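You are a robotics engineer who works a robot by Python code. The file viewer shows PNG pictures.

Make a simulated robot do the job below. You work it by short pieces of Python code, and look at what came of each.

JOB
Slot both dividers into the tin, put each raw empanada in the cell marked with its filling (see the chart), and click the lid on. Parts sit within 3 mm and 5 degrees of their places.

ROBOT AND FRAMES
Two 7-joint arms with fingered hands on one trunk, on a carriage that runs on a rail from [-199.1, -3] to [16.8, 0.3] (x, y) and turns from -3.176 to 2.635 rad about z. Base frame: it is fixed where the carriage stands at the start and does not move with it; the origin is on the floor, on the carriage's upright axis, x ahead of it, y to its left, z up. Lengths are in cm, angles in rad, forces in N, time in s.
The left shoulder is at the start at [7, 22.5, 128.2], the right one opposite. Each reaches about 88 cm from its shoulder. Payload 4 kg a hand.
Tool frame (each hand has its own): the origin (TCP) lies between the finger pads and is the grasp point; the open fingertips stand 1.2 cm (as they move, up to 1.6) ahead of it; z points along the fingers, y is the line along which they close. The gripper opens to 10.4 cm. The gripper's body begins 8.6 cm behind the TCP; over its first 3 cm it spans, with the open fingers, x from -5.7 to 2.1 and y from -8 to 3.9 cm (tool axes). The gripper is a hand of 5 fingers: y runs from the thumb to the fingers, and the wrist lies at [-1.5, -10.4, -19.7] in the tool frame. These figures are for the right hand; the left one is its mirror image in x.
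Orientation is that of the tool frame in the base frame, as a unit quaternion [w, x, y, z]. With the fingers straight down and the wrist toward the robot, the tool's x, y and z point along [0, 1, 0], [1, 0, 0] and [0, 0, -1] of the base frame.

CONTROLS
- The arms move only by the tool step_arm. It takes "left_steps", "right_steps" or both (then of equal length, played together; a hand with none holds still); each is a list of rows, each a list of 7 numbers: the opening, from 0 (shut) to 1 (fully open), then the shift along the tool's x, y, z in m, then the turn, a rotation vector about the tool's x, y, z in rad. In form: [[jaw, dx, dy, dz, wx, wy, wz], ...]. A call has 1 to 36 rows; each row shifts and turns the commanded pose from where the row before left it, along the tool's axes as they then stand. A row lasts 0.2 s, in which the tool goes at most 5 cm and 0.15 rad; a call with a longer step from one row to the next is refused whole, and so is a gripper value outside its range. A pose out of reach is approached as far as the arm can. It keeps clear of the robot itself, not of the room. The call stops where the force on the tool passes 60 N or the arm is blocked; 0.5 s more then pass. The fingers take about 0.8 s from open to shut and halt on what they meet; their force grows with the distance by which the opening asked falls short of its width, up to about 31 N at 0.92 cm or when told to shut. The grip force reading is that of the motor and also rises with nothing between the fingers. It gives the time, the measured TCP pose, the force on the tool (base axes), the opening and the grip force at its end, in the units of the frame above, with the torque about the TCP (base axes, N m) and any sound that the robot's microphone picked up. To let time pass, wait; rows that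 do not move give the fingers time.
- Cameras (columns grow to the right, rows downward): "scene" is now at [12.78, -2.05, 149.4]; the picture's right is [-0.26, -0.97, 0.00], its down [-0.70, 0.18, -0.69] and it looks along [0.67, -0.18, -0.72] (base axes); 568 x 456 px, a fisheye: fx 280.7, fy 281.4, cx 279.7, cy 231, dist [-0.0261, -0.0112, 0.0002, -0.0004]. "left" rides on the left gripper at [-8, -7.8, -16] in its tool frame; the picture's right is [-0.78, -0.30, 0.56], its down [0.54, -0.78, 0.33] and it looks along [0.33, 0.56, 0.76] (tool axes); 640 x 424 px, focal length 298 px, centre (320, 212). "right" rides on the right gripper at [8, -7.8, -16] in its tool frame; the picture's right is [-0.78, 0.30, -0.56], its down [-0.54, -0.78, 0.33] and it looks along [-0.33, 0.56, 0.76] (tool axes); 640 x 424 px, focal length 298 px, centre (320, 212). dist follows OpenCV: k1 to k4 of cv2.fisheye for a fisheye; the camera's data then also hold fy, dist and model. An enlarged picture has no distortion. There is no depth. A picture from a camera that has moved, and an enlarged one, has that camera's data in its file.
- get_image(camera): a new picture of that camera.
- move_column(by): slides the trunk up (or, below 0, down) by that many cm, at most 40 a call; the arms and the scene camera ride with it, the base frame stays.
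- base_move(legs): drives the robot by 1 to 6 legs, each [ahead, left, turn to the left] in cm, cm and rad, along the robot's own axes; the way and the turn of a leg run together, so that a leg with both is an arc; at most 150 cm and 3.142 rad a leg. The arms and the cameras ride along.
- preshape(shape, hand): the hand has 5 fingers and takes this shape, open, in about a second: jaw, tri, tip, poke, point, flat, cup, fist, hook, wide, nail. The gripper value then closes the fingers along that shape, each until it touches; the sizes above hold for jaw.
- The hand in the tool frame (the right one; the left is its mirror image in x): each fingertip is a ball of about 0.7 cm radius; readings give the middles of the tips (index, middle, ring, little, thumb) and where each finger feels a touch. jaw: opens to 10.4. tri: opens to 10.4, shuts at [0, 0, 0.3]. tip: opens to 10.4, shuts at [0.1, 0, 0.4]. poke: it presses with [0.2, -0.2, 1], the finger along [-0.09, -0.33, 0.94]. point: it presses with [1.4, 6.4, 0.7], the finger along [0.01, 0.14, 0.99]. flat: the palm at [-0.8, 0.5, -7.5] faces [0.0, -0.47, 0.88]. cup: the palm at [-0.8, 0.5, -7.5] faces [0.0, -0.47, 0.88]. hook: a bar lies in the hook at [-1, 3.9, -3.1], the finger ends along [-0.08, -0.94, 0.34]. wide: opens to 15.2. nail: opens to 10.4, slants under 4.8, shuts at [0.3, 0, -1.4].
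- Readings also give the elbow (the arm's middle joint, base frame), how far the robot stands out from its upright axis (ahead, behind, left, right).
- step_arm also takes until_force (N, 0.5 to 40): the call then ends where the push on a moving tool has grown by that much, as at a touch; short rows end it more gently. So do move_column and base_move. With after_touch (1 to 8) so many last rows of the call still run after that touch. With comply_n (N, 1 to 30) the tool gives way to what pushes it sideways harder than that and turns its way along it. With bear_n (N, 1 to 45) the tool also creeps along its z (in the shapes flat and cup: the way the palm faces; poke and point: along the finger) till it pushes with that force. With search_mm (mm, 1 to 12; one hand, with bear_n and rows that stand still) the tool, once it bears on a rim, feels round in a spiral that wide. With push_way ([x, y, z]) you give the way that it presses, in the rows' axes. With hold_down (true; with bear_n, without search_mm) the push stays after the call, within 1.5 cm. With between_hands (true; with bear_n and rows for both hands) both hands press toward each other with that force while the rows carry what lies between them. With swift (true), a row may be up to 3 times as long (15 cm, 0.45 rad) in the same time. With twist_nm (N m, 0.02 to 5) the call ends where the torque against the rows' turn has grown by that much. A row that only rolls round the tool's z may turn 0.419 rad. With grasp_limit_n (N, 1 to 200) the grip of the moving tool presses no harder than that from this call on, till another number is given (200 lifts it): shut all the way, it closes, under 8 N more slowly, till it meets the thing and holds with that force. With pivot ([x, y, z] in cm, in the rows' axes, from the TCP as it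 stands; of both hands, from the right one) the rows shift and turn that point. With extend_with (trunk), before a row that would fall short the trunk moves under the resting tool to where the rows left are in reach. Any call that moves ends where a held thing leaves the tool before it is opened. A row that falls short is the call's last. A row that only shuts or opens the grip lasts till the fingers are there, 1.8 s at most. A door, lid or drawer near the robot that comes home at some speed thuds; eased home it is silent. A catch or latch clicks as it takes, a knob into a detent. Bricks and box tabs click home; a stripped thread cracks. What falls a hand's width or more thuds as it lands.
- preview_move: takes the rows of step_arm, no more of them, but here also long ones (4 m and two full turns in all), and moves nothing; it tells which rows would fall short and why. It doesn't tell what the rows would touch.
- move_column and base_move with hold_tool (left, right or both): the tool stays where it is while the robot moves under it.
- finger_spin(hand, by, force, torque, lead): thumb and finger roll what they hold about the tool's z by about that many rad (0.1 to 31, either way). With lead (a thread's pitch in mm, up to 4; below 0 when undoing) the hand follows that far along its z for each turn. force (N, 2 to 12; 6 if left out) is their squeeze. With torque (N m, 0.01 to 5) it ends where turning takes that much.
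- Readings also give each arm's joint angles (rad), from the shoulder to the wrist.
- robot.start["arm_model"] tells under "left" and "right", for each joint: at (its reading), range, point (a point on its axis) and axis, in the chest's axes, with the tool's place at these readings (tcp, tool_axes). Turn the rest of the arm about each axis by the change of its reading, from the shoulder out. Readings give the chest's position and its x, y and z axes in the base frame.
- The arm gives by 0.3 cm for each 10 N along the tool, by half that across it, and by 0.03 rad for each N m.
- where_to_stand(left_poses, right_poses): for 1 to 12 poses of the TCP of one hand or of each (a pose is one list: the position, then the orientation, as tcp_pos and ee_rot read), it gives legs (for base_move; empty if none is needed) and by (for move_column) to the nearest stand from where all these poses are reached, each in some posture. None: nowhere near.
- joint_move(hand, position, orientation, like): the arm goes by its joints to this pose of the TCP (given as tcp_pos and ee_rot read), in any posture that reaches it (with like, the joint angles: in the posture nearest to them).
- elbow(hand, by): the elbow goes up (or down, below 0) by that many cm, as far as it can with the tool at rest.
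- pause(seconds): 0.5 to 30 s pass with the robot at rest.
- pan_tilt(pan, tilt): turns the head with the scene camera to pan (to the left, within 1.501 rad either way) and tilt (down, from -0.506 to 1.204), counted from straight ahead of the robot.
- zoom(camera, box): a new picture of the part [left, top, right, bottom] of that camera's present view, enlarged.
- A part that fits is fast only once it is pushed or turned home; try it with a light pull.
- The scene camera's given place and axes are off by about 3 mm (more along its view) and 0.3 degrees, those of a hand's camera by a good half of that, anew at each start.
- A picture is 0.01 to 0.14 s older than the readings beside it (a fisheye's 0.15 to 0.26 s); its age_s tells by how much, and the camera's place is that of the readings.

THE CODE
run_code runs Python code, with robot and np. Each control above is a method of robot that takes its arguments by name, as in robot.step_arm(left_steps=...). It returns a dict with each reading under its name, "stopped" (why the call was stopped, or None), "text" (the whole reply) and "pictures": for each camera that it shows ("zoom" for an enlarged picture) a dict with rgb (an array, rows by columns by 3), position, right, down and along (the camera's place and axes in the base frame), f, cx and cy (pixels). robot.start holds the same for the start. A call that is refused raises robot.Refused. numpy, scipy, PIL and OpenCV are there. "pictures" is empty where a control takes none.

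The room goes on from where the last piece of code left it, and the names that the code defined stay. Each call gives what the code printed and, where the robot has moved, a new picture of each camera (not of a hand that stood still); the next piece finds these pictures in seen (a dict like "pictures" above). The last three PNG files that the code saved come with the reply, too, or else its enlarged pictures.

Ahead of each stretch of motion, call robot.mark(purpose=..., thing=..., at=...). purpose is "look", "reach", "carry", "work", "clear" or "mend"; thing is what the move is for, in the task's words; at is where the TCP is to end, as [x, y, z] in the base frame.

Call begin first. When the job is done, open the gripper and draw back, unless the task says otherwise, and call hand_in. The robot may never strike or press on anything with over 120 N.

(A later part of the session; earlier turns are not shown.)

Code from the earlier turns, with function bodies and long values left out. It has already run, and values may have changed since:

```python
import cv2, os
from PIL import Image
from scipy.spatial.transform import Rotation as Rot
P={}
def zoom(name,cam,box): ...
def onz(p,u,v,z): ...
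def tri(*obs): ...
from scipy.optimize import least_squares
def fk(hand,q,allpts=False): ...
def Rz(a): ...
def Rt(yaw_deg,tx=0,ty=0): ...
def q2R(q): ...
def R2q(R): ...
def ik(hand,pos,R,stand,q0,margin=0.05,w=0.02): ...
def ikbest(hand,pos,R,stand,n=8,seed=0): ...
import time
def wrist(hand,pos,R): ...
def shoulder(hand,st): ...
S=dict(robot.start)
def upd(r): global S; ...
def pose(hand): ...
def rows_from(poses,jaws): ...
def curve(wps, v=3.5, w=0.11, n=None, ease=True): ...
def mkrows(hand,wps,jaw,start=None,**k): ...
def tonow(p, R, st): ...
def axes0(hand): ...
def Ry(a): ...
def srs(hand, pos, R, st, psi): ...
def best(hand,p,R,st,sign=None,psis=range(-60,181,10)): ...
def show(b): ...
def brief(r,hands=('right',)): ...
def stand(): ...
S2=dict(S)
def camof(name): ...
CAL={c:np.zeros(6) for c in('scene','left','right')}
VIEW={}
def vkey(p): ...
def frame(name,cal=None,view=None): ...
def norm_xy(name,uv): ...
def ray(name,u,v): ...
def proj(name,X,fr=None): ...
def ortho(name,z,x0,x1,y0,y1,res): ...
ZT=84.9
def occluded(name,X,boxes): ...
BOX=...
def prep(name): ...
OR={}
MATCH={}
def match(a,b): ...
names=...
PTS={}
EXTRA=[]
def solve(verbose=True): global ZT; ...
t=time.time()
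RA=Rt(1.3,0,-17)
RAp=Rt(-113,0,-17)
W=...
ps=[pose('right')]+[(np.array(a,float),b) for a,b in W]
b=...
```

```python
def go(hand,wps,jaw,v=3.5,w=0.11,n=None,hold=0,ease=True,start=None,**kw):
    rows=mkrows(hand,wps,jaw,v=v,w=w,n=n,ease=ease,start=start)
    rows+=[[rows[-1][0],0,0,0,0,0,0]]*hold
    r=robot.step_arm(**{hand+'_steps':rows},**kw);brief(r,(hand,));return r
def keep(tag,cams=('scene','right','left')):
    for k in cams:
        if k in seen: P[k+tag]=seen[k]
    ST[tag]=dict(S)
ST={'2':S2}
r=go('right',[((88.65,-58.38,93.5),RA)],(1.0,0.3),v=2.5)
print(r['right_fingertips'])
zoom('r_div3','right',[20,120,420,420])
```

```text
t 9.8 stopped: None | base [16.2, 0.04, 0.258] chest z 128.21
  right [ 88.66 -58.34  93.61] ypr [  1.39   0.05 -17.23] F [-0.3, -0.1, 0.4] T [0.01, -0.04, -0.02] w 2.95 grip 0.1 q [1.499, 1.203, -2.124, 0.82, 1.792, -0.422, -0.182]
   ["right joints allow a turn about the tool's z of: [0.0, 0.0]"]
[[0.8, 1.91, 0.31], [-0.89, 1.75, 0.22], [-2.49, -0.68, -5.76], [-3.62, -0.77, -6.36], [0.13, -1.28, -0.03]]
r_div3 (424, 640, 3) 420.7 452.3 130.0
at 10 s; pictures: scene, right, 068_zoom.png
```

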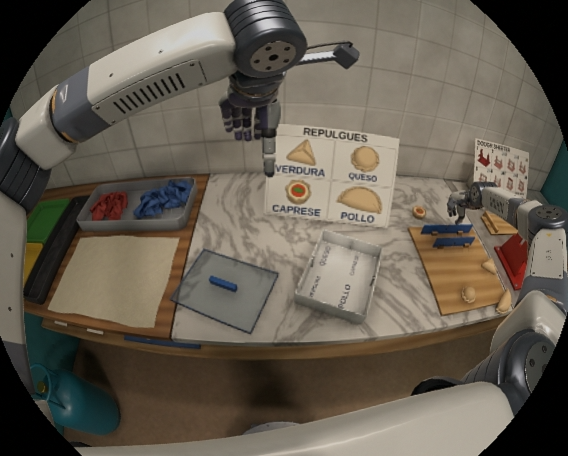

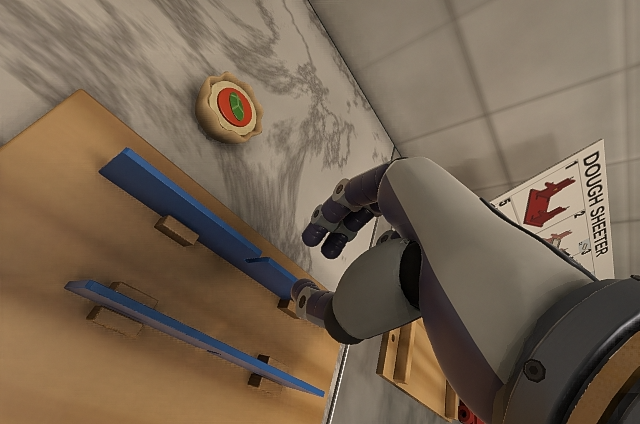

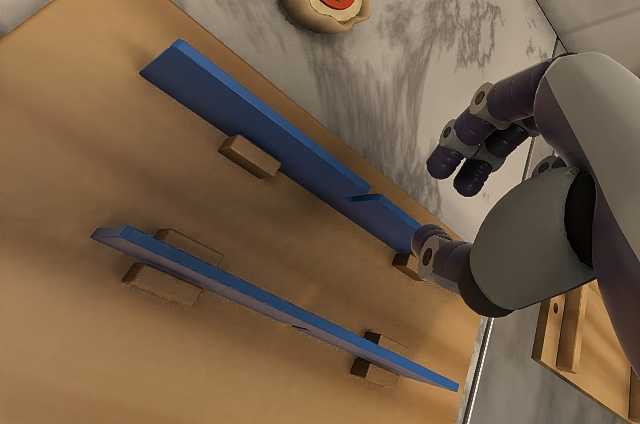

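```python
keep('3',('scene','right'))
zoom('r_A3','right',[85,135,325,295]);zoom('s_div3','scene',[410,190,485,255])
def overlay(name,segs=(),pts=(),fn=None,sc=2,col=(255,0,0),crop=None):
    im=cv2.resize(P[name]['rgb'],None,fx=sc,fy=sc,interpolation=cv2.INTER_CUBIC)
    T=lambda uv:((uv+0.5)*sc-0.5)
    for s in segs:
        s=np.array(s,float);L=np.concatenate([np.linspace(a,b,12) for a,b in zip(s[:-1],s[1:])])
        cv2.polylines(im,[(T(proj(name,L))*16).astype(np.int32)],False,col,1,cv2.LINE_AA,4)
    for p in pts:
        u=T(proj(name,np.array(p[:3],float))[0]);o,M=frame(name)
        rad=p[3]*P[name]['f']/((np.array(p[:3])-o)@M[:,2])*sc if len(p)>3 else 3
        cv2.circle(im,tuple((u*16).astype(int).tolist()),int(rad*16),(0,255,0),1,cv2.LINE_AA,4)
    if crop: im=im[crop[1]*sc:crop[3]*sc,crop[0]*sc:crop[2]*sc]
    Image.fromarray(im).save(fn or name+'_o.png')
def tips(hand,s=None):
    s=s or S;return np.array(s[hand+'_tcp_pos'])+np.array(s[hand+'_fingertips'])@q2R(s[hand+'_ee_rot']).T
def plate(a,b,h=4.1,t=0.4):
    a=np.array(a,float);b=np.array(b,float);d=(b-a)/np.linalg.norm(b-a);n=np.cross(d,[0,0,1]);n/=np.linalg.norm(n);dn=np.cross(d,n)*h
    if dn[2]>0: dn=-dn
    return [[a+n*t/2,b+n*t/2,b+n*t/2+dn,a+n*t/2+dn,a+n*t/2],[a-n*t/2,b-n*t/2,b-n*t/2+dn,a-n*t/2+dn,a-n*t/2]]
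sg=plate((88.39,-46.65,90.65),(88.9,-69.31,90.65))+plate((82.41,-49.3,90.65),(82.82,-66.97,90.65))
tp=[list(t)+[.7] for t in tips('right')]
overlay('r_A3',sg,tp);overlay('s_div3',sg,tp)
```

```text
r_A3 (424, 640, 3) 788.7 624.8 204.1
s_div3 (568, 568, 3) 1327.3 -669.5 335.4
at 10 s; pictures: r_A3_o.png, s_div3_o.png
```

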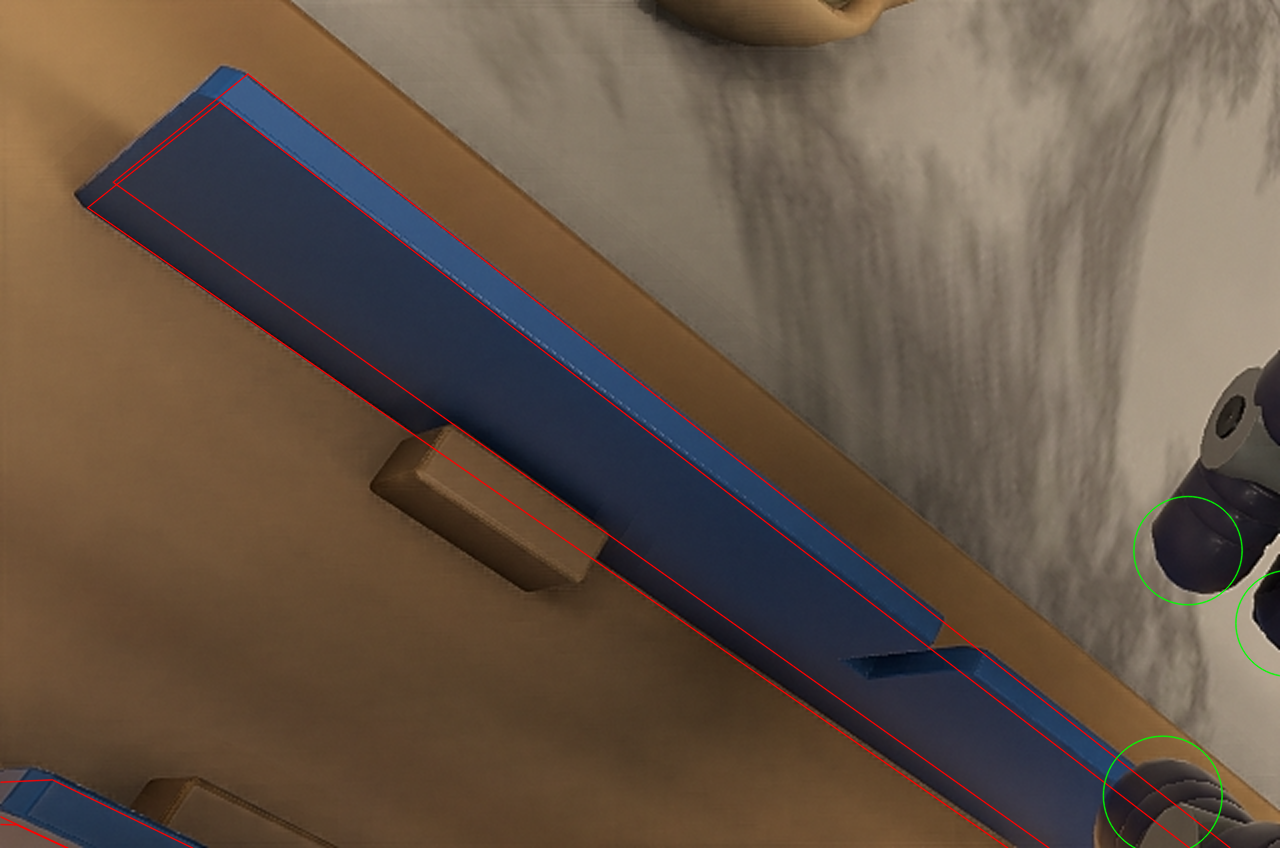

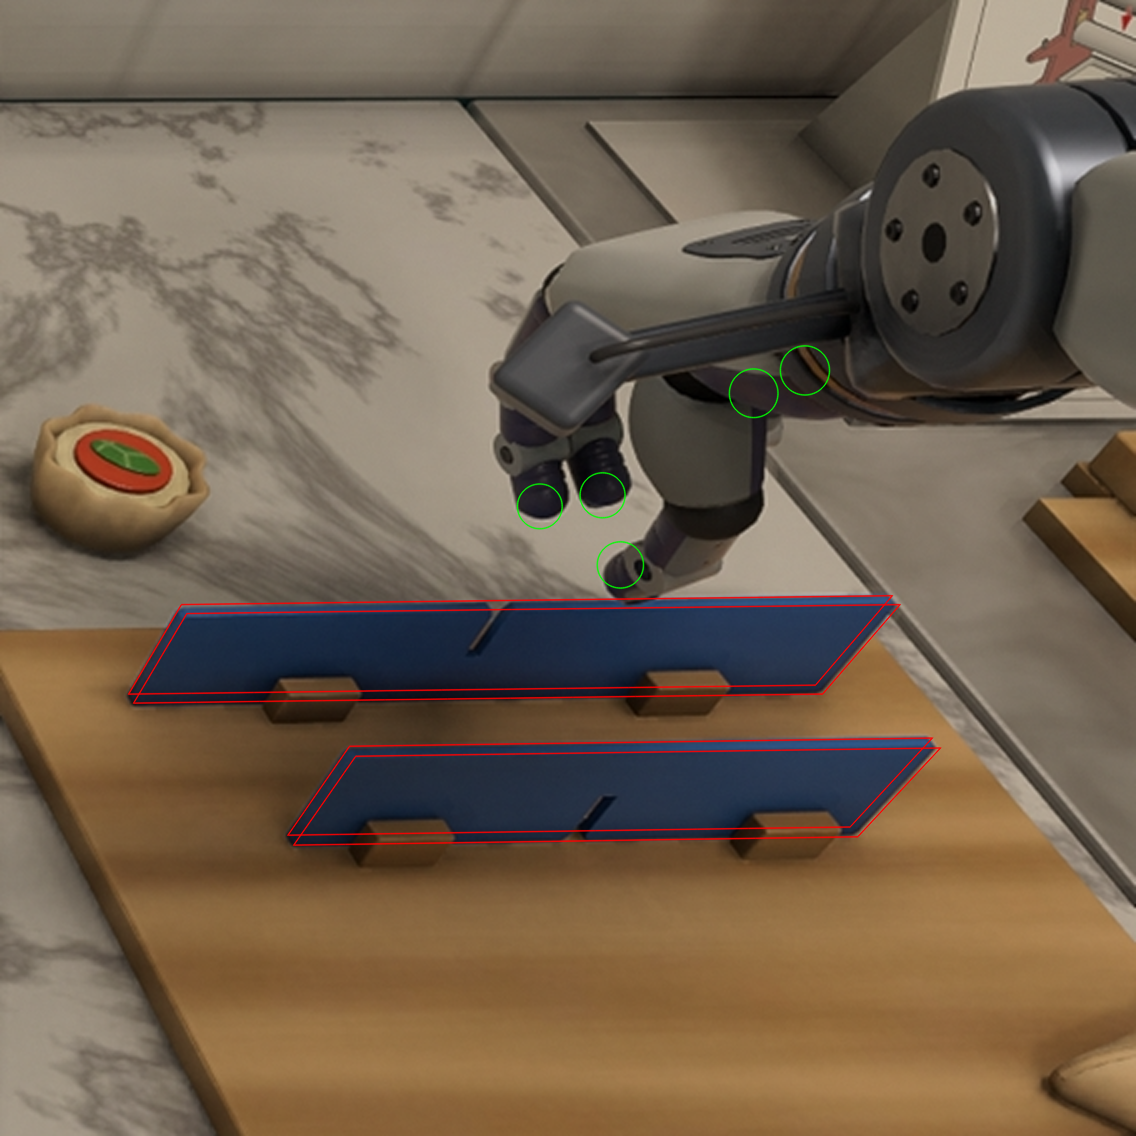

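```python
r=go('right',[((88.64,-58.35,89.35),RA)],0.34,v=1.5,until_force=8)
if not r['stopped']:
    r=brief(robot.step_arm(right_steps=[[0,0,0,0,0,0,0]]))
print(r['right_fingertips'])
```

```text
t 12.2 stopped: None | base [16.2, 0.04, 0.258] chest z 128.21
  right [ 88.46 -58.57  89.49] ypr [  1.07  -0.01 -16.75] F [-0.6, -0.6, 0.8] T [0.0, 0.0, -0.01] w 3.66 grip 0.1 q [1.318, 1.14, -2.026, 0.705, 1.936, -0.365, -0.295]
   ["right joints allow a turn about the tool's z of: [0.0, 0.0]"]
t 14.7 stopped: None | base [16.2, 0.04, 0.258] chest z 128.32
  right [ 88.7  -58.4   89.38] ypr [  1.33  -0.13 -17.09] F [3.2, -1.5, 0.0] T [-0.05, -0.1, 0.12] w 0.2 grip 31.4 q [1.319, 1.14, -2.025, 0.709, 1.932, -0.361, -0.297]
   ["right joints allow a turn about the tool's z of: [0.0, 0.0]", 'left_mean force: [-0.04, -0.11, 0.02]', 'right_mean force: [1.26, -0.22, 0.02]', 'right_touch: [[0.75, -0.18, 0.3], [-0.85, -0.05, 0.39], -, -, [0.09, -0.52, 0.06]]']
[[0.65, 0.36, 0.3], [-0.82, 0.23, 0.42], [-2.44, -0.67, -6.15], [-3.67, -0.7, -6.78], [0.13, -0.87, 0.12]]
at 15 s; pictures: scene, right
```

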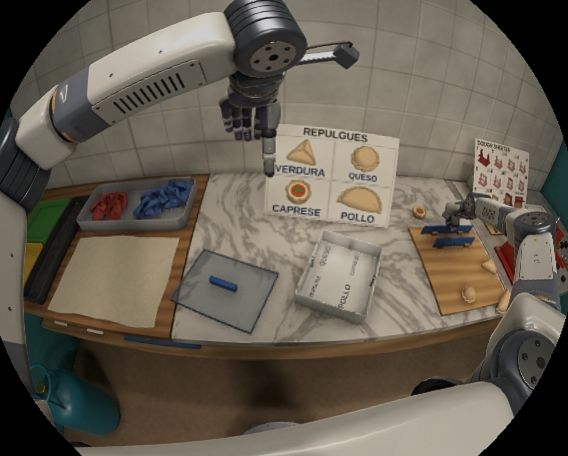

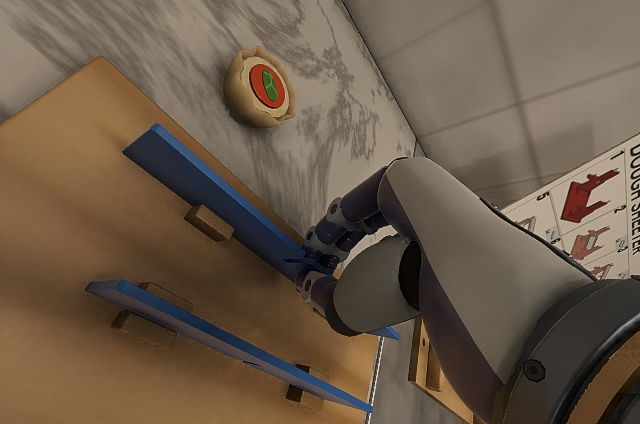

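```python
keep('4',('scene','right'))
zoom('r_A4','right',[100,110,340,270])
CMD={}
def cmd(hand): return CMD.get(hand) or pose(hand)
def blend(hand,tgt,g=0.3):
    p,R=pose(hand);return tgt[0]+g*(p-tgt[0]),Rot.from_rotvec(g*Rot.from_matrix(R@tgt[1].T).as_rotvec()).as_matrix()@tgt[1]
def go(hand,wps,jaw,v=3.5,w=0.11,n=None,hold=0,ease=True,g=0.25,**kw):
    rows=mkrows(hand,wps,jaw,v=v,w=w,n=n,ease=ease,start=cmd(hand))
    rows+=[[rows[-1][0],0,0,0,0,0,0]]*hold
    r=robot.step_arm(**{hand+'_steps':rows},**kw);brief(r,(hand,))
    tgt=(np.array(wps[-1][0],float),wps[-1][1])
    CMD[hand]=None if (r['stopped'] or np.linalg.norm(pose(hand)[0]-tgt[0])>0.6) else blend(hand,tgt,g)
    return r
def prev(hand,wps,jaw,**k):
    rows=mkrows(hand,wps,jaw,start=cmd(hand),**k);print(len(rows),robot.preview_move(**{hand+'_steps':rows})['text'].split('\n')[0])
CMD['right']=(np.array([88.6,-58.45,89.4]),Rt(1.25,0,-17))
W=[((88.6,-58.45,92.2),RA),((88.3,-58.0,95.5),RA),((81,-40,97.5),Rt(-45,0,-17)),((74.5,-22,97),Rt(-95,0,-17)),((71.6,-15.6,95),RAp)]
prev('right',W,0,v=3,w=0.11)
robot.mark(purpose='carry',thing='long divider',at=[71.6,-15.6,88.3])
r=go('right',W,0,v=3,w=0.11)
print(r['right_fingertips'])
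```

```text
r_A4 (424, 640, 3) 788.7 585.0 270.3
23 every row is in reach
t 19.9 stopped: None | base [16.2, 0.04, 0.258] chest z 128.16
  right [ 71.77 -15.65  94.88] ypr [-113.18   -0.2   -16.98] F [0.4, 0.2, -0.1] T [0.04, 0.0, -0.02] w 0.08 grip 30.8 q [1.6, 0.62, -2.061, 1.346, 1.81, -1.815, 2.812]
   ["right joints allow a turn about the tool's z of: [0.349, -5.585]", 'right_touch: [[0.92, 0.1, 0.32], [-0.85, -0.25, 0.34], -, -, [0.02, -0.52, 0.18]]']
[[0.87, 0.59, 0.28], [-0.87, 0.23, 0.38], [-2.54, -0.44, -6.5], [-3.74, -0.53, -7.02], [0.13, -0.87, 0.12]]
at 20 s; pictures: scene, right, 075_zoom.png
```

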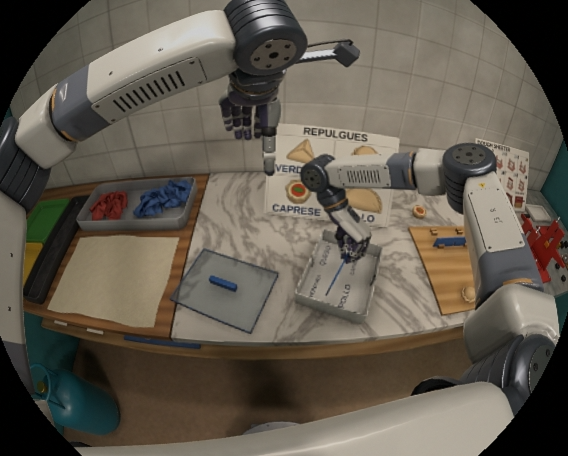

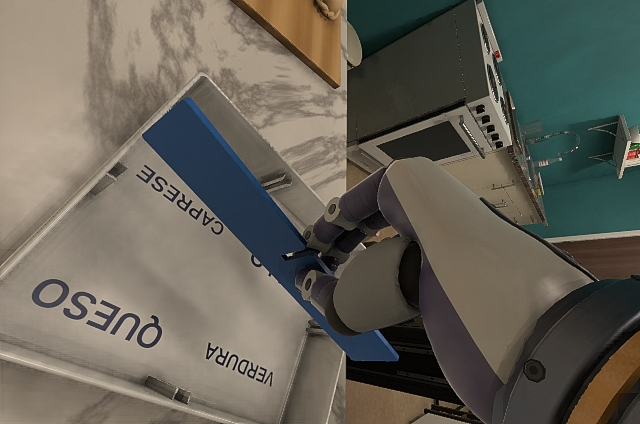

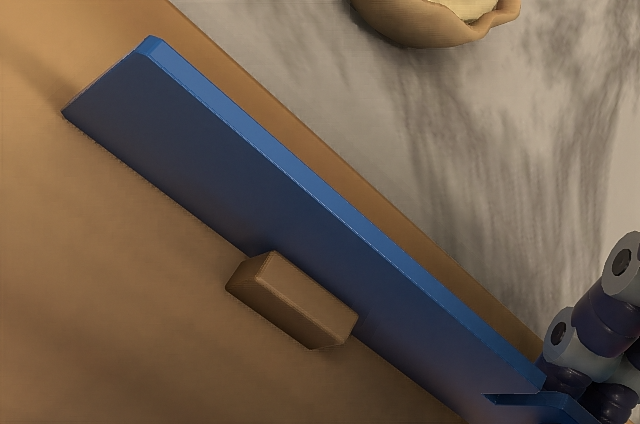

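```python
keep('5',('scene','right'))
P['left5']=robot.get_image(camera='left')['pictures']['left']
zoom('s_5','scene',[288,226,388,326]);zoom('r_5a','right',[70,65,310,225]);zoom('r_5b','right',[250,240,430,380]);zoom('l_5','left',[490,160,640,370])
for n in ('s_5','r_5a','l_5'): overlay(n)
```

```text
s_5 (568, 568, 3) 1427.2 -42.2 30.5
r_5a (424, 640, 3) 788.7 664.5 389.5
r_5b (424, 640, 3) 901.4 259.4 -84.8
l_5 (424, 640, 3) 600.9 -6.1 105.0
at 20 s; pictures: s_5_o.png, r_5a_o.png, l_5_o.png
```

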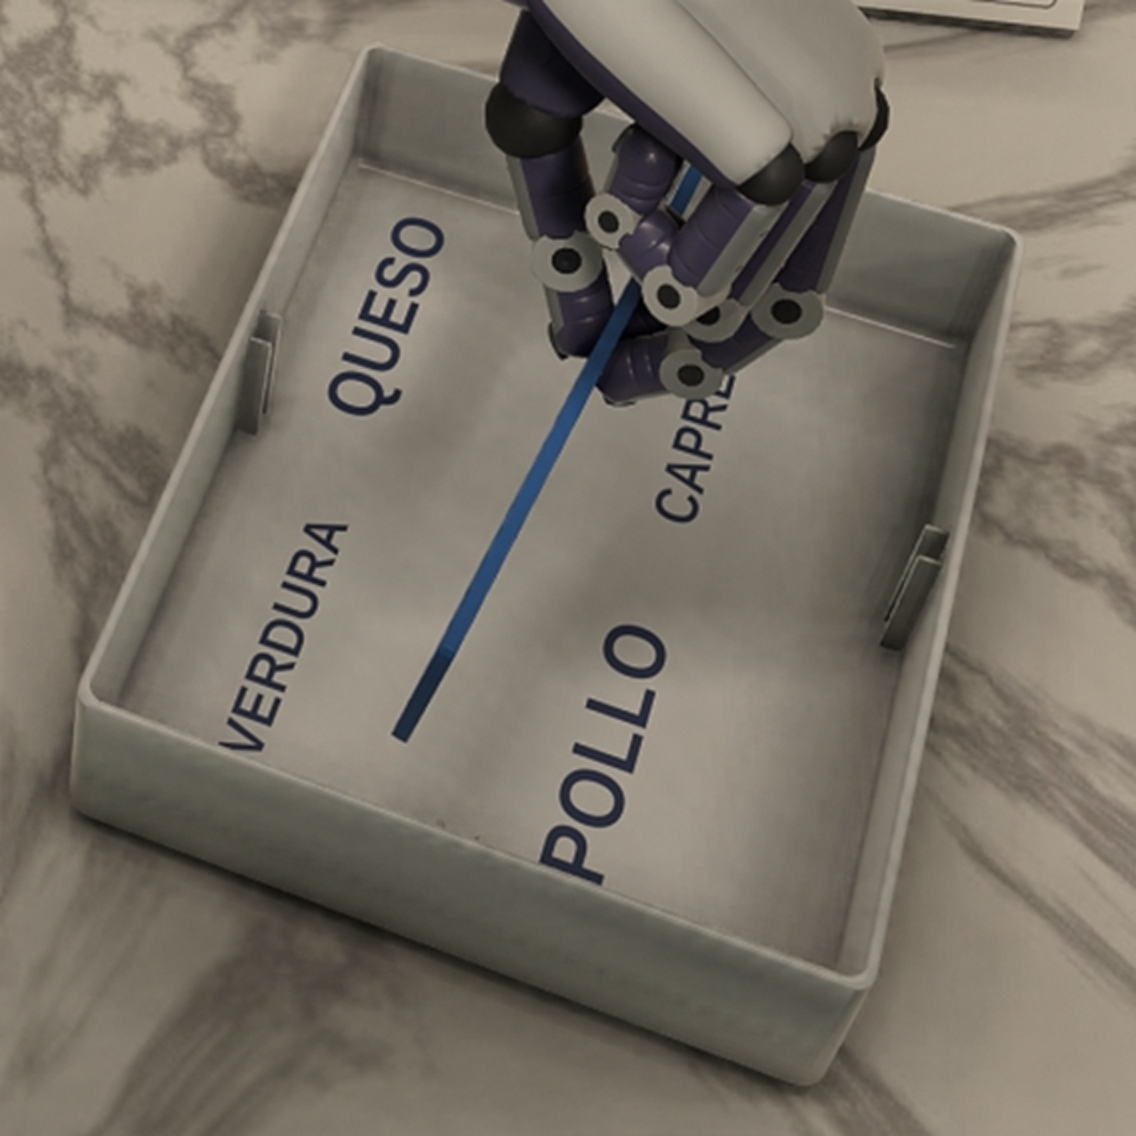

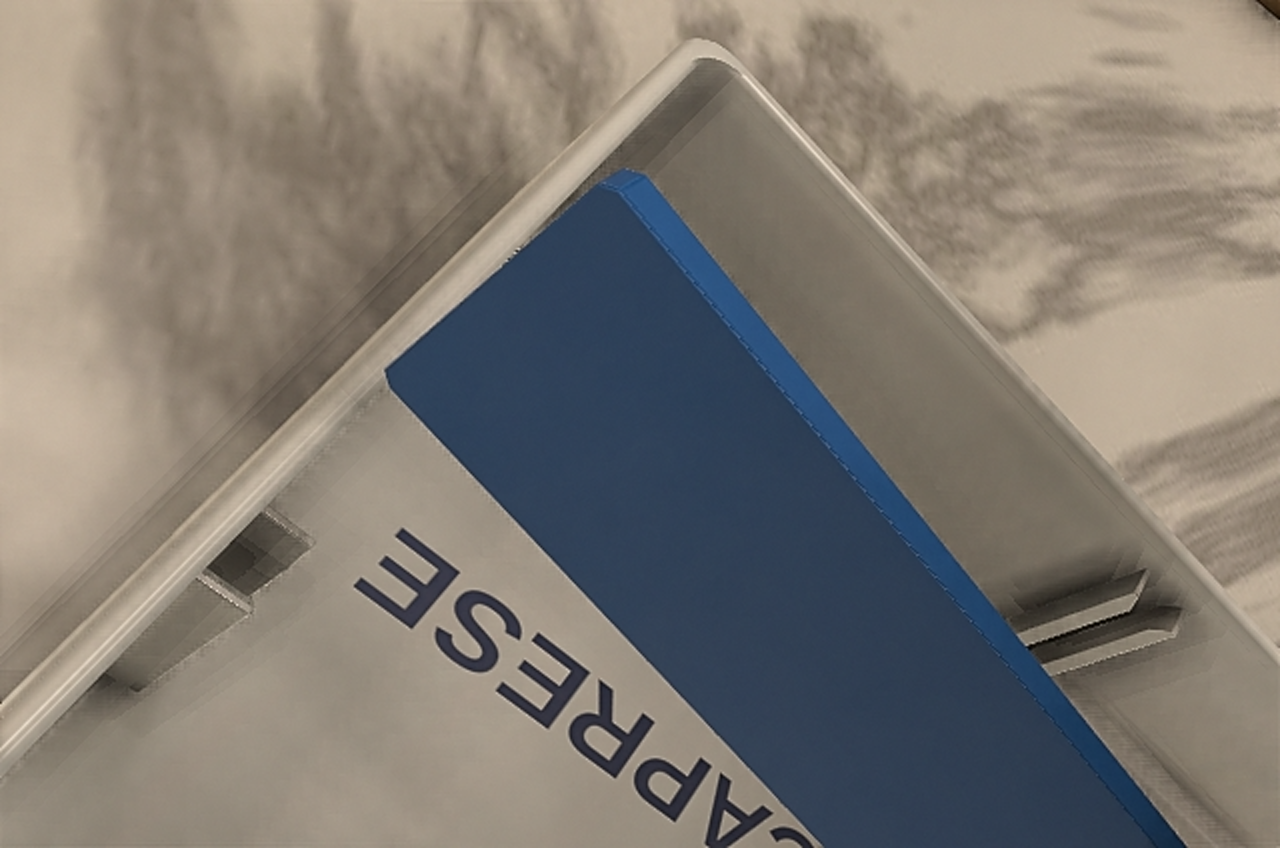

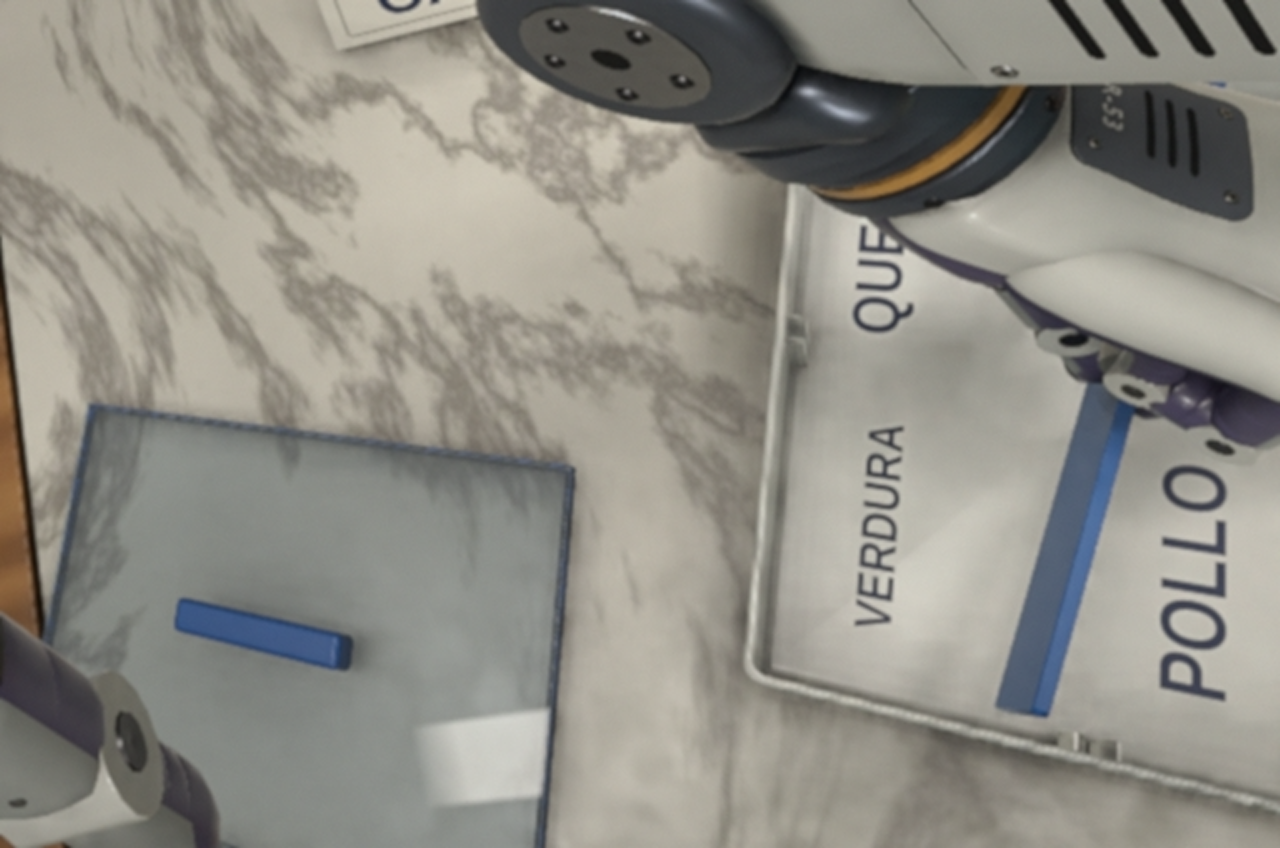

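```python
from scipy.spatial import ConvexHull
from scipy.ndimage import map_coordinates
def pverts(L,H,T,c):
    pr=[(-L/2+c,0),(L/2-c,0),(L/2,-c),(L/2,-H+c),(L/2-c,-H),(-L/2+c,-H),(-L/2,-H+c),(-L/2,-c)]
    return np.array([(x,y,z) for y in(-T/2,T/2) for x,z in pr])
def pR(x): return Rot.from_euler('ZYX',x[3:6],degrees=True).as_matrix()
def pw(x,dims): return pverts(*dims)@pR(x).T+x[:3]     # x: top centre, yaw, pitch, roll
def blueness(n):
    im=P[n]['rgb'].astype(np.float32);return im[...,2]-im[...,0], (im[...,2]-im[...,0])/(im[...,2]+im[...,0]+10), im[...,1]-im[...,0]
def silo(n,V,rad,step=5):
    uv=proj(n,V);hv=ConvexHull(uv).vertices;b,bn,gr=blueness(n);h,w=b.shape;out=[]
    for i,j in zip(hv,np.roll(hv,-1)):
        d=uv[j]-uv[i];l=np.linalg.norm(d)
        if l<4: continue
        d/=l;nn=np.array([d[1],-d[0]]);k=max(1,min(int(l/step),60))
        for s in (np.arange(k)+.5)/k:
            c=uv[i]+d*l*s;ts=np.arange(-rad-3,rad+3.01,.25);q=c+ts[:,None]*nn
            if q.min()<1 or q[:,0].max()>w-2 or q[:,1].max()>h-2: continue
            pn=map_coordinates(bn,q.T[::-1],order=1);pb=map_coordinates(b,q.T[::-1],order=1);pg=map_coordinates(gr,q.T[::-1],order=1)
            cr=[m for m in range(12,len(ts)-13) if pn[m]>0.08>=pn[m+1] and pn[m-10]>0.15 and pn[m+10]<0.03 and pg[m-10]>6 and pb[m+10]<2]
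            if not cr: continue
            m=min(cr,key=lambda m:abs(ts[m]));mid=(pb[m-8]+pb[m+9])/2
            for mm in range(m-8,m+9):
                if pb[mm]>mid>=pb[mm+1]:
                    out.append((i,j,c+nn*(ts[mm]+.25*(pb[mm]-mid)/(pb[mm]-pb[mm+1]))));break
    return out
def fitplate(names,x0,dims,free=(),rads=(14,6,3),pri=None,verbose=True):
    x=np.array(x0,float);dims=np.array(dims,float);free=list(free)
    for rad in rads:
        ob={n:silo(n,pw(x,dims),rad) for n in names}
        ob={n:(np.array([a[0] for a in o]),np.array([a[1] for a in o]),np.array([a[2] for a in o])) for n,o in ob.items() if o}
        def f(y):
            dm=dims.copy();dm[free]=y[6:];V=pw(y,dm);res=[]
            for n,(I,J,Q) in ob.items():
                uv=proj(n,V);d=uv[J]-uv[I];d/=np.linalg.norm(d,axis=1)[:,None];e=Q-uv[I];res.append(e[:,0]*d[:,1]-e[:,1]*d[:,0])
            res.append((y[:6]-x0)/(np.array([1,1,1,5,5,5]) if pri is None else np.array(pri)))
            return np.concatenate(res)
        s=least_squares(f,np.r_[x,dims[free]],loss='soft_l1',f_scale=0.7);x=s.x[:6];dims[free]=s.x[6:]
    if verbose:
        k=0;o={}
        for n,(I,J,Q) in ob.items(): o[n]=(len(I),round(float(np.sqrt(np.mean(s.fun[k:k+len(I)]**2))),2));k+=len(I)
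        print(x,dims,o)
    return x,dims
def pseg(x,dims):
    V=pw(x,dims);return [V[[0,1,2,3,4,5,6,7,0]],V[[8,9,10,11,12,13,14,15,8]]]
xA0,dA=fitplate(['r_div2','r_A3','r_div','s_div3'],[88.64,-57.98,90.65,91.3,0,0],[22.95,4.1,.4,.2],free=(0,1,2),rads=(6,4,3))
xB0,dB=fitplate(['r_div2','r_div3','s_div3','s_div2'],[82.62,-58.13,90.65,91.3,0,0],[17.95,4.1,.4,.2],free=(0,1,2),rads=(6,4,3))
print(tri(('s_5',223,326),('l_5',521,356)),tri(('s_5',200,369),('l_5',502,353)))
zoom('r_gF5','right',[60,140,150,210]);zoom('r_gR5','right',[235,155,325,215]);zoom('r_gL5','right',[120,355,220,424])
```

```text
[ 88.781 -57.96   90.667  91.18    0.196   2.321] [22.989  4.282  0.08   0.2  ] {'r_div2': (59, 1.84), 'r_A3': (54, 1.63), 'r_div': (85, 0.74), 's_div3': (109, 0.81)}
[ 82.614 -58.042  90.656  91.51    0.226  -0.058] [17.697  4.117  0.395  0.2  ] {'r_div2': (129, 0.56), 'r_div3': (58, 2.84), 's_div3': (113, 0.36), 's_div2': (107, 0.35)}
(array([ 62.82 , -10.014,  95.871]), array([0.359, 0.359])) (array([63.093, -9.554, 91.859]), array([0.373, 0.373]))
r_gF5 (424, 640, 3) 1802.8 1622.3 436.1
r_gR5 (424, 640, 3) 2103.3 602.7 402.8
r_gL5 (424, 640, 3) 1828.9 1241.7 -878.7
at 20 s; pictures: 084_zoom.png, 085_zoom.png, 086_zoom.png
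```

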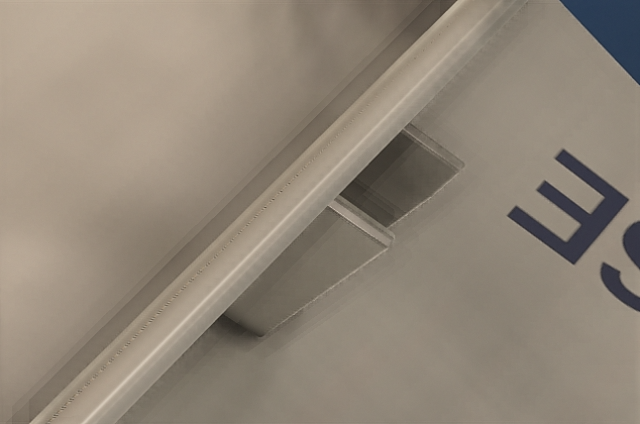

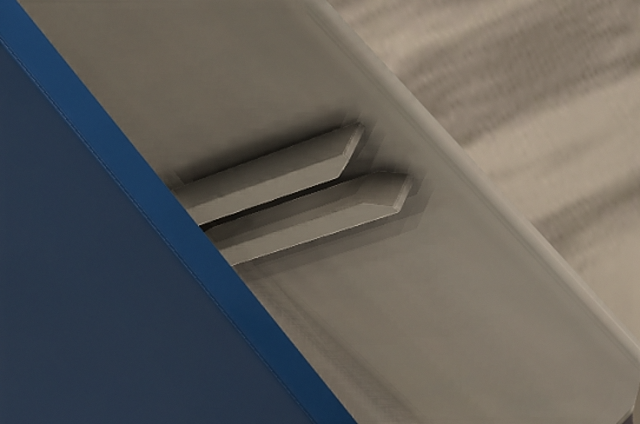

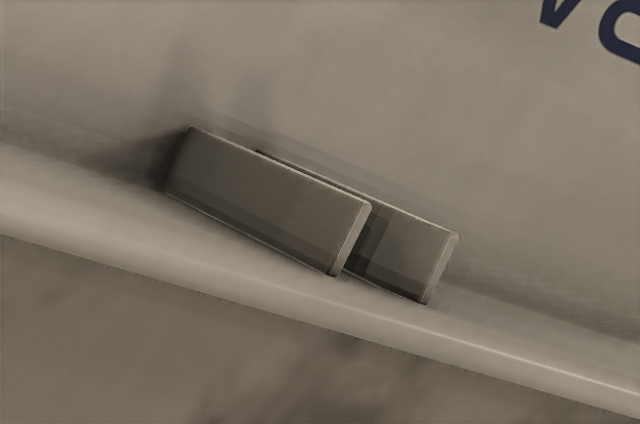

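```python
for n in ['scene1','scene2','scene3','scene4','scene5','s_5','left1','left5','l_5']: print(n,P[n]['position'],np.round(P[n]['along'],4).tolist(),np.round(P[n]['right'],4).tolist())
for t in '2345':
    s=ST[t];p=P['right'+t];R=q2R(s['right_ee_rot']);st=(s['chest position'][0],s['chest position'][1],s['robot x, y, heading'][2],s['chest position'][2])
    pf,Rf=fk('right',s['right_joint angles']);pf=Rz(.258)@pf+[16.27,.2,128.22];Rf=Rz(.258)@Rf
    print(t,R.T@(p['position']-np.array(s['right_tcp_pos'])),np.round(R.T@p['along'],4).tolist(),'fk',Rf.T@(p['position']-pf),np.round(Rf.T@p['along'],4).tolist(),np.array(s['right_tcp_pos'])-pf,s['chest position'])
```

```text
scene1 [ 29.24   1.52 149.4 ] [0.6921, 0.0013, -0.7218] [0.0014, -1.0, -0.0004]
scene2 [ 29.23   1.63 149.6 ] [0.6922, 0.0008, -0.7217] [0.0016, -1.0, 0.0003]
scene3 [ 29.21   1.57 149.52] [0.6922, 0.0011, -0.7217] [0.0015, -1.0, -0.0001]
scene4 [ 29.3    1.57 149.51] [0.6918, 0.0012, -0.7221] [0.0016, -1.0, -0.0001]
scene5 [ 29.22   1.57 149.37] [0.6922, 0.0011, -0.7217] [0.0016, -1.0, 0.0]
s_5 [ 29.22   1.57 149.37] [0.6922, 0.0011, -0.7217] [0.0016, -1.0, 0.0]
left1 [ 62.86  -5.57 142.66] [0.4513, 0.4662, -0.7609] [-0.0856, -0.8261, -0.557]
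left5 [ 62.88  -5.45 142.66] [0.4512, 0.466, -0.7611] [-0.086, -0.8261, -0.5569]
l_5 [ 62.88  -5.45 142.66] [0.4512, 0.466, -0.7611] [-0.086, -0.8261, -0.5569]
2 [  7.932  -7.69  -16.213] [-0.3355, 0.556, 0.7606] fk [  8.169  -7.572 -16.269] [-0.3342, 0.5572, 0.7602] [ 0.144  0.259 -0.01 ] [16.36, 0.27, 128.32]
3 [  7.967  -7.754 -15.971] [-0.3334, 0.5566, 0.761] fk [  8.243  -7.571 -16.197] [-0.3306, 0.5574, 0.7616] [0.194 0.38  0.102] [16.41, 0.32, 128.21]
4 [  7.966  -7.827 -16.067] [-0.3329, 0.5571, 0.7608] fk [  8.205  -7.619 -16.142] [-0.3337, 0.5576, 0.7601] [0.215 0.239 0.024] [16.5, 0.26, 128.32]
5 [  7.87   -7.823 -16.181] [-0.3327, 0.5549, 0.7625] fk [  8.003  -8.099 -16.031] [-0.3314, 0.5556, 0.7626] [ 0.197  0.199 -0.191] [16.36, 0.37, 128.16]
at 20 s; pictures: none, as the robot has not moved
```

```python
new=['right3','right4','right5','r_5a','s_5','l_5','r_A4','s_div3']
for a in new:
    for b in names:
        if vkey(P[a])!=vkey(P[b]) and 'scene' not in b: match(b,a)
    names.append(a)
overlay('s_tin1',sc=4,crop=(290,55,380,145),fn='a.png');overlay('l_tin1',sc=4,crop=(500,20,600,80),fn='b.png');overlay('r_tin1',sc=4,crop=(180,20,460,200),fn='c.png')
PTS['cap']=[('r_cap2',335,218),('s_div2',88,200),('r_div',275,58),('s_div',30,175)]
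t=time.time();solve();print(time.time()-t)
```

```text
ZT 85.21763377771907 +- 0.12241996340234204 rms 0.7318469776602206 view rms 0.945145063198179
scene [0.23  0.094 0.495] [-0.163  0.237 -0.212] +- [0.08 0.1  0.11 0.04 0.05 0.05]
left [-0.106  0.26   0.089] [-0.13   0.164 -0.043] +- [0.09 0.08 0.1  0.06 0.06 0.06]
right [ 0.064 -0.036 -0.271] [-0.02   0.101  0.068] +- [0.09 0.06 0.08 0.05 0.04 0.05]
33.47299909591675
at 20 s; pictures: a.png, b.png, c.png
```

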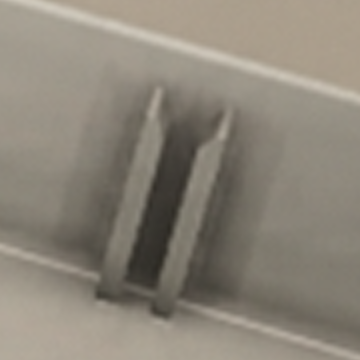

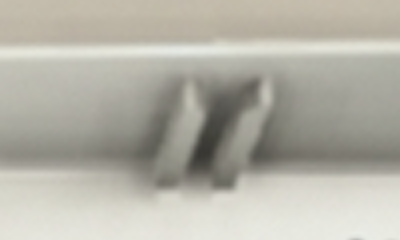

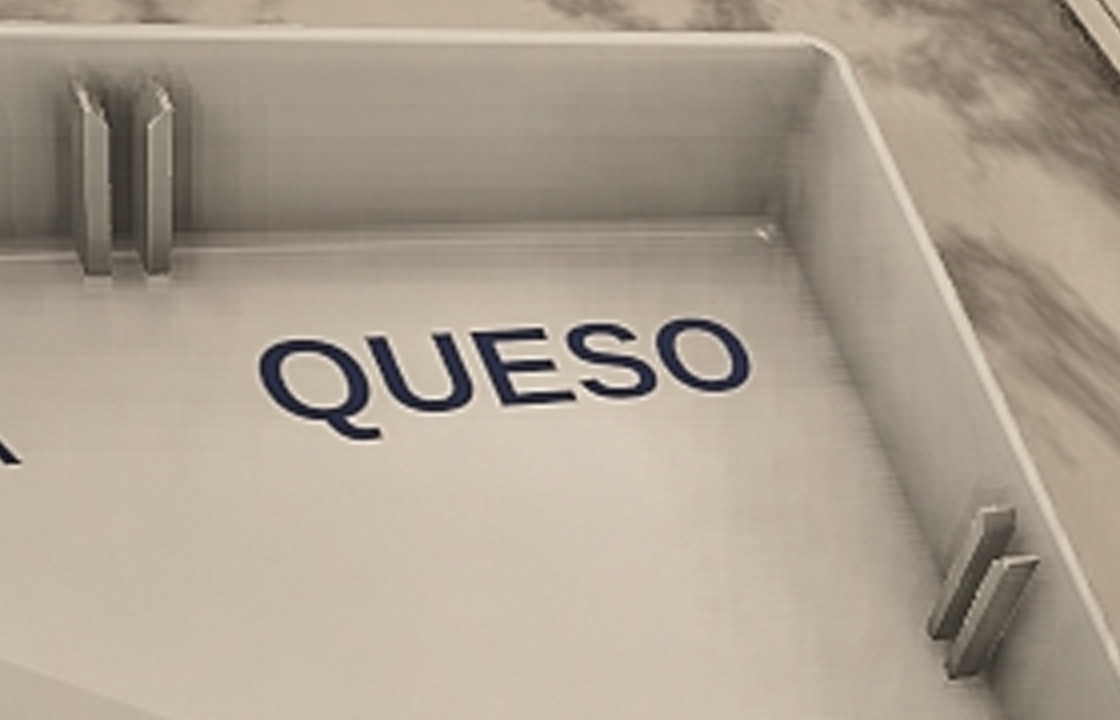

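```python
def c4(x,y,ox,oy,s=4): return (ox+(x+.5)/s-.5,oy+(y+.5)/s-.5)
G={'gF_l':[('s_tin1',*c4(151,118,290,55)),('l_tin1',*c4(188,100,500,20)),('r_tin1',*c4(984,511,180,20)),('r_gF5',390,242)],
'gF_r':[('s_tin1',*c4(221,138,290,55)),('l_tin1',*c4(266,100,500,20)),('r_tin1',*c4(1008,560,180,20)),('r_gF5',463,167)],
'gL_n':[('r_tin1',*c4(85,112,180,20)),('r_gL5',457,235),('s_5',*c4(271,343,0,0,2))],
'gL_f':[('r_tin1',*c4(170,111,180,20)),('r_gL5',368,204),('s_5',*c4(279,317,0,0,2))],
'gR_n':[('r_gR5',397,210),('s_5',*c4(920,556,0,0,2))],'gR_f':[('r_gR5',339,176),('s_5',*c4(928,527,0,0,2))]}
for k,o in G.items(): print(k,*tri(*o))
print('near tips',onz('l_5',*c4(1061,735,0,0,2),89.3),onz('l_5',*c4(1119,745,0,0,2),89.3))
print('near end',tri(('s_5',223,326),('l_5',521,356)),tri(('s_5',200,369),('l_5',502,353)))
xA0,dA=fitplate(['r_div2','r_A3','r_div','s_div3'],[88.64,-57.98,90.65,91.3,0,0],[22.8,4.1,.4,.2],free=(0,),rads=(6,4,3))
overlay('r_A3',pseg(xA0,dA),fn='a.png')
x5,_=fitplate(['s_5','r_5a','r_5b','l_5'],[72.3,-15.9,96,-33,0,0],dA,rads=(40,25,12,6,3))
overlay('r_5a',pseg(x5,dA),fn='b.png');overlay('s_5',pseg(x5,dA),fn='c.png')
```

```text
gF_l [ 82.151 -19.429  89.521] [0.108 0.015 0.086 0.037]
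gF_r [ 81.749 -20.333  89.573] [0.103 0.004 0.096 0.04 ]
gL_n [75.799 -8.106 89.773] [0.129 0.154 0.128]
gL_f [76.748 -8.461 89.714] [0.1   0.112 0.069]
gR_n [ 69.293 -23.595  89.834] [0.054 0.054]
gR_f [ 70.177 -23.909  89.722] [0.182 0.182]
near tips [ 62.055 -10.517  89.3  ] [ 61.636 -11.8    89.3  ]
near end (array([62.671, -9.97 , 96.026]), array([0.299, 0.299])) (array([62.94 , -9.516, 92.025]), array([0.312, 0.312]))
[ 88.821 -58.003  90.362  91.765   0.096  -1.225] [22.896  4.1    0.4    0.2  ] {'r_div2': (2, 1.38), 'r_A3': (57, 0.38), 'r_div': (92, 0.93), 's_div3': (109, 1.29)}
[ 72.285 -15.793  96.289 -33.141   1.331   8.306] [22.896  4.1    0.4    0.2  ] {'s_5': (4, 1.55), 'r_5a': (87, 0.48), 'r_5b': (62, 0.43), 'l_5': (38, 1.29)}
at 20 s; pictures: a.png, b.png, c.png
```

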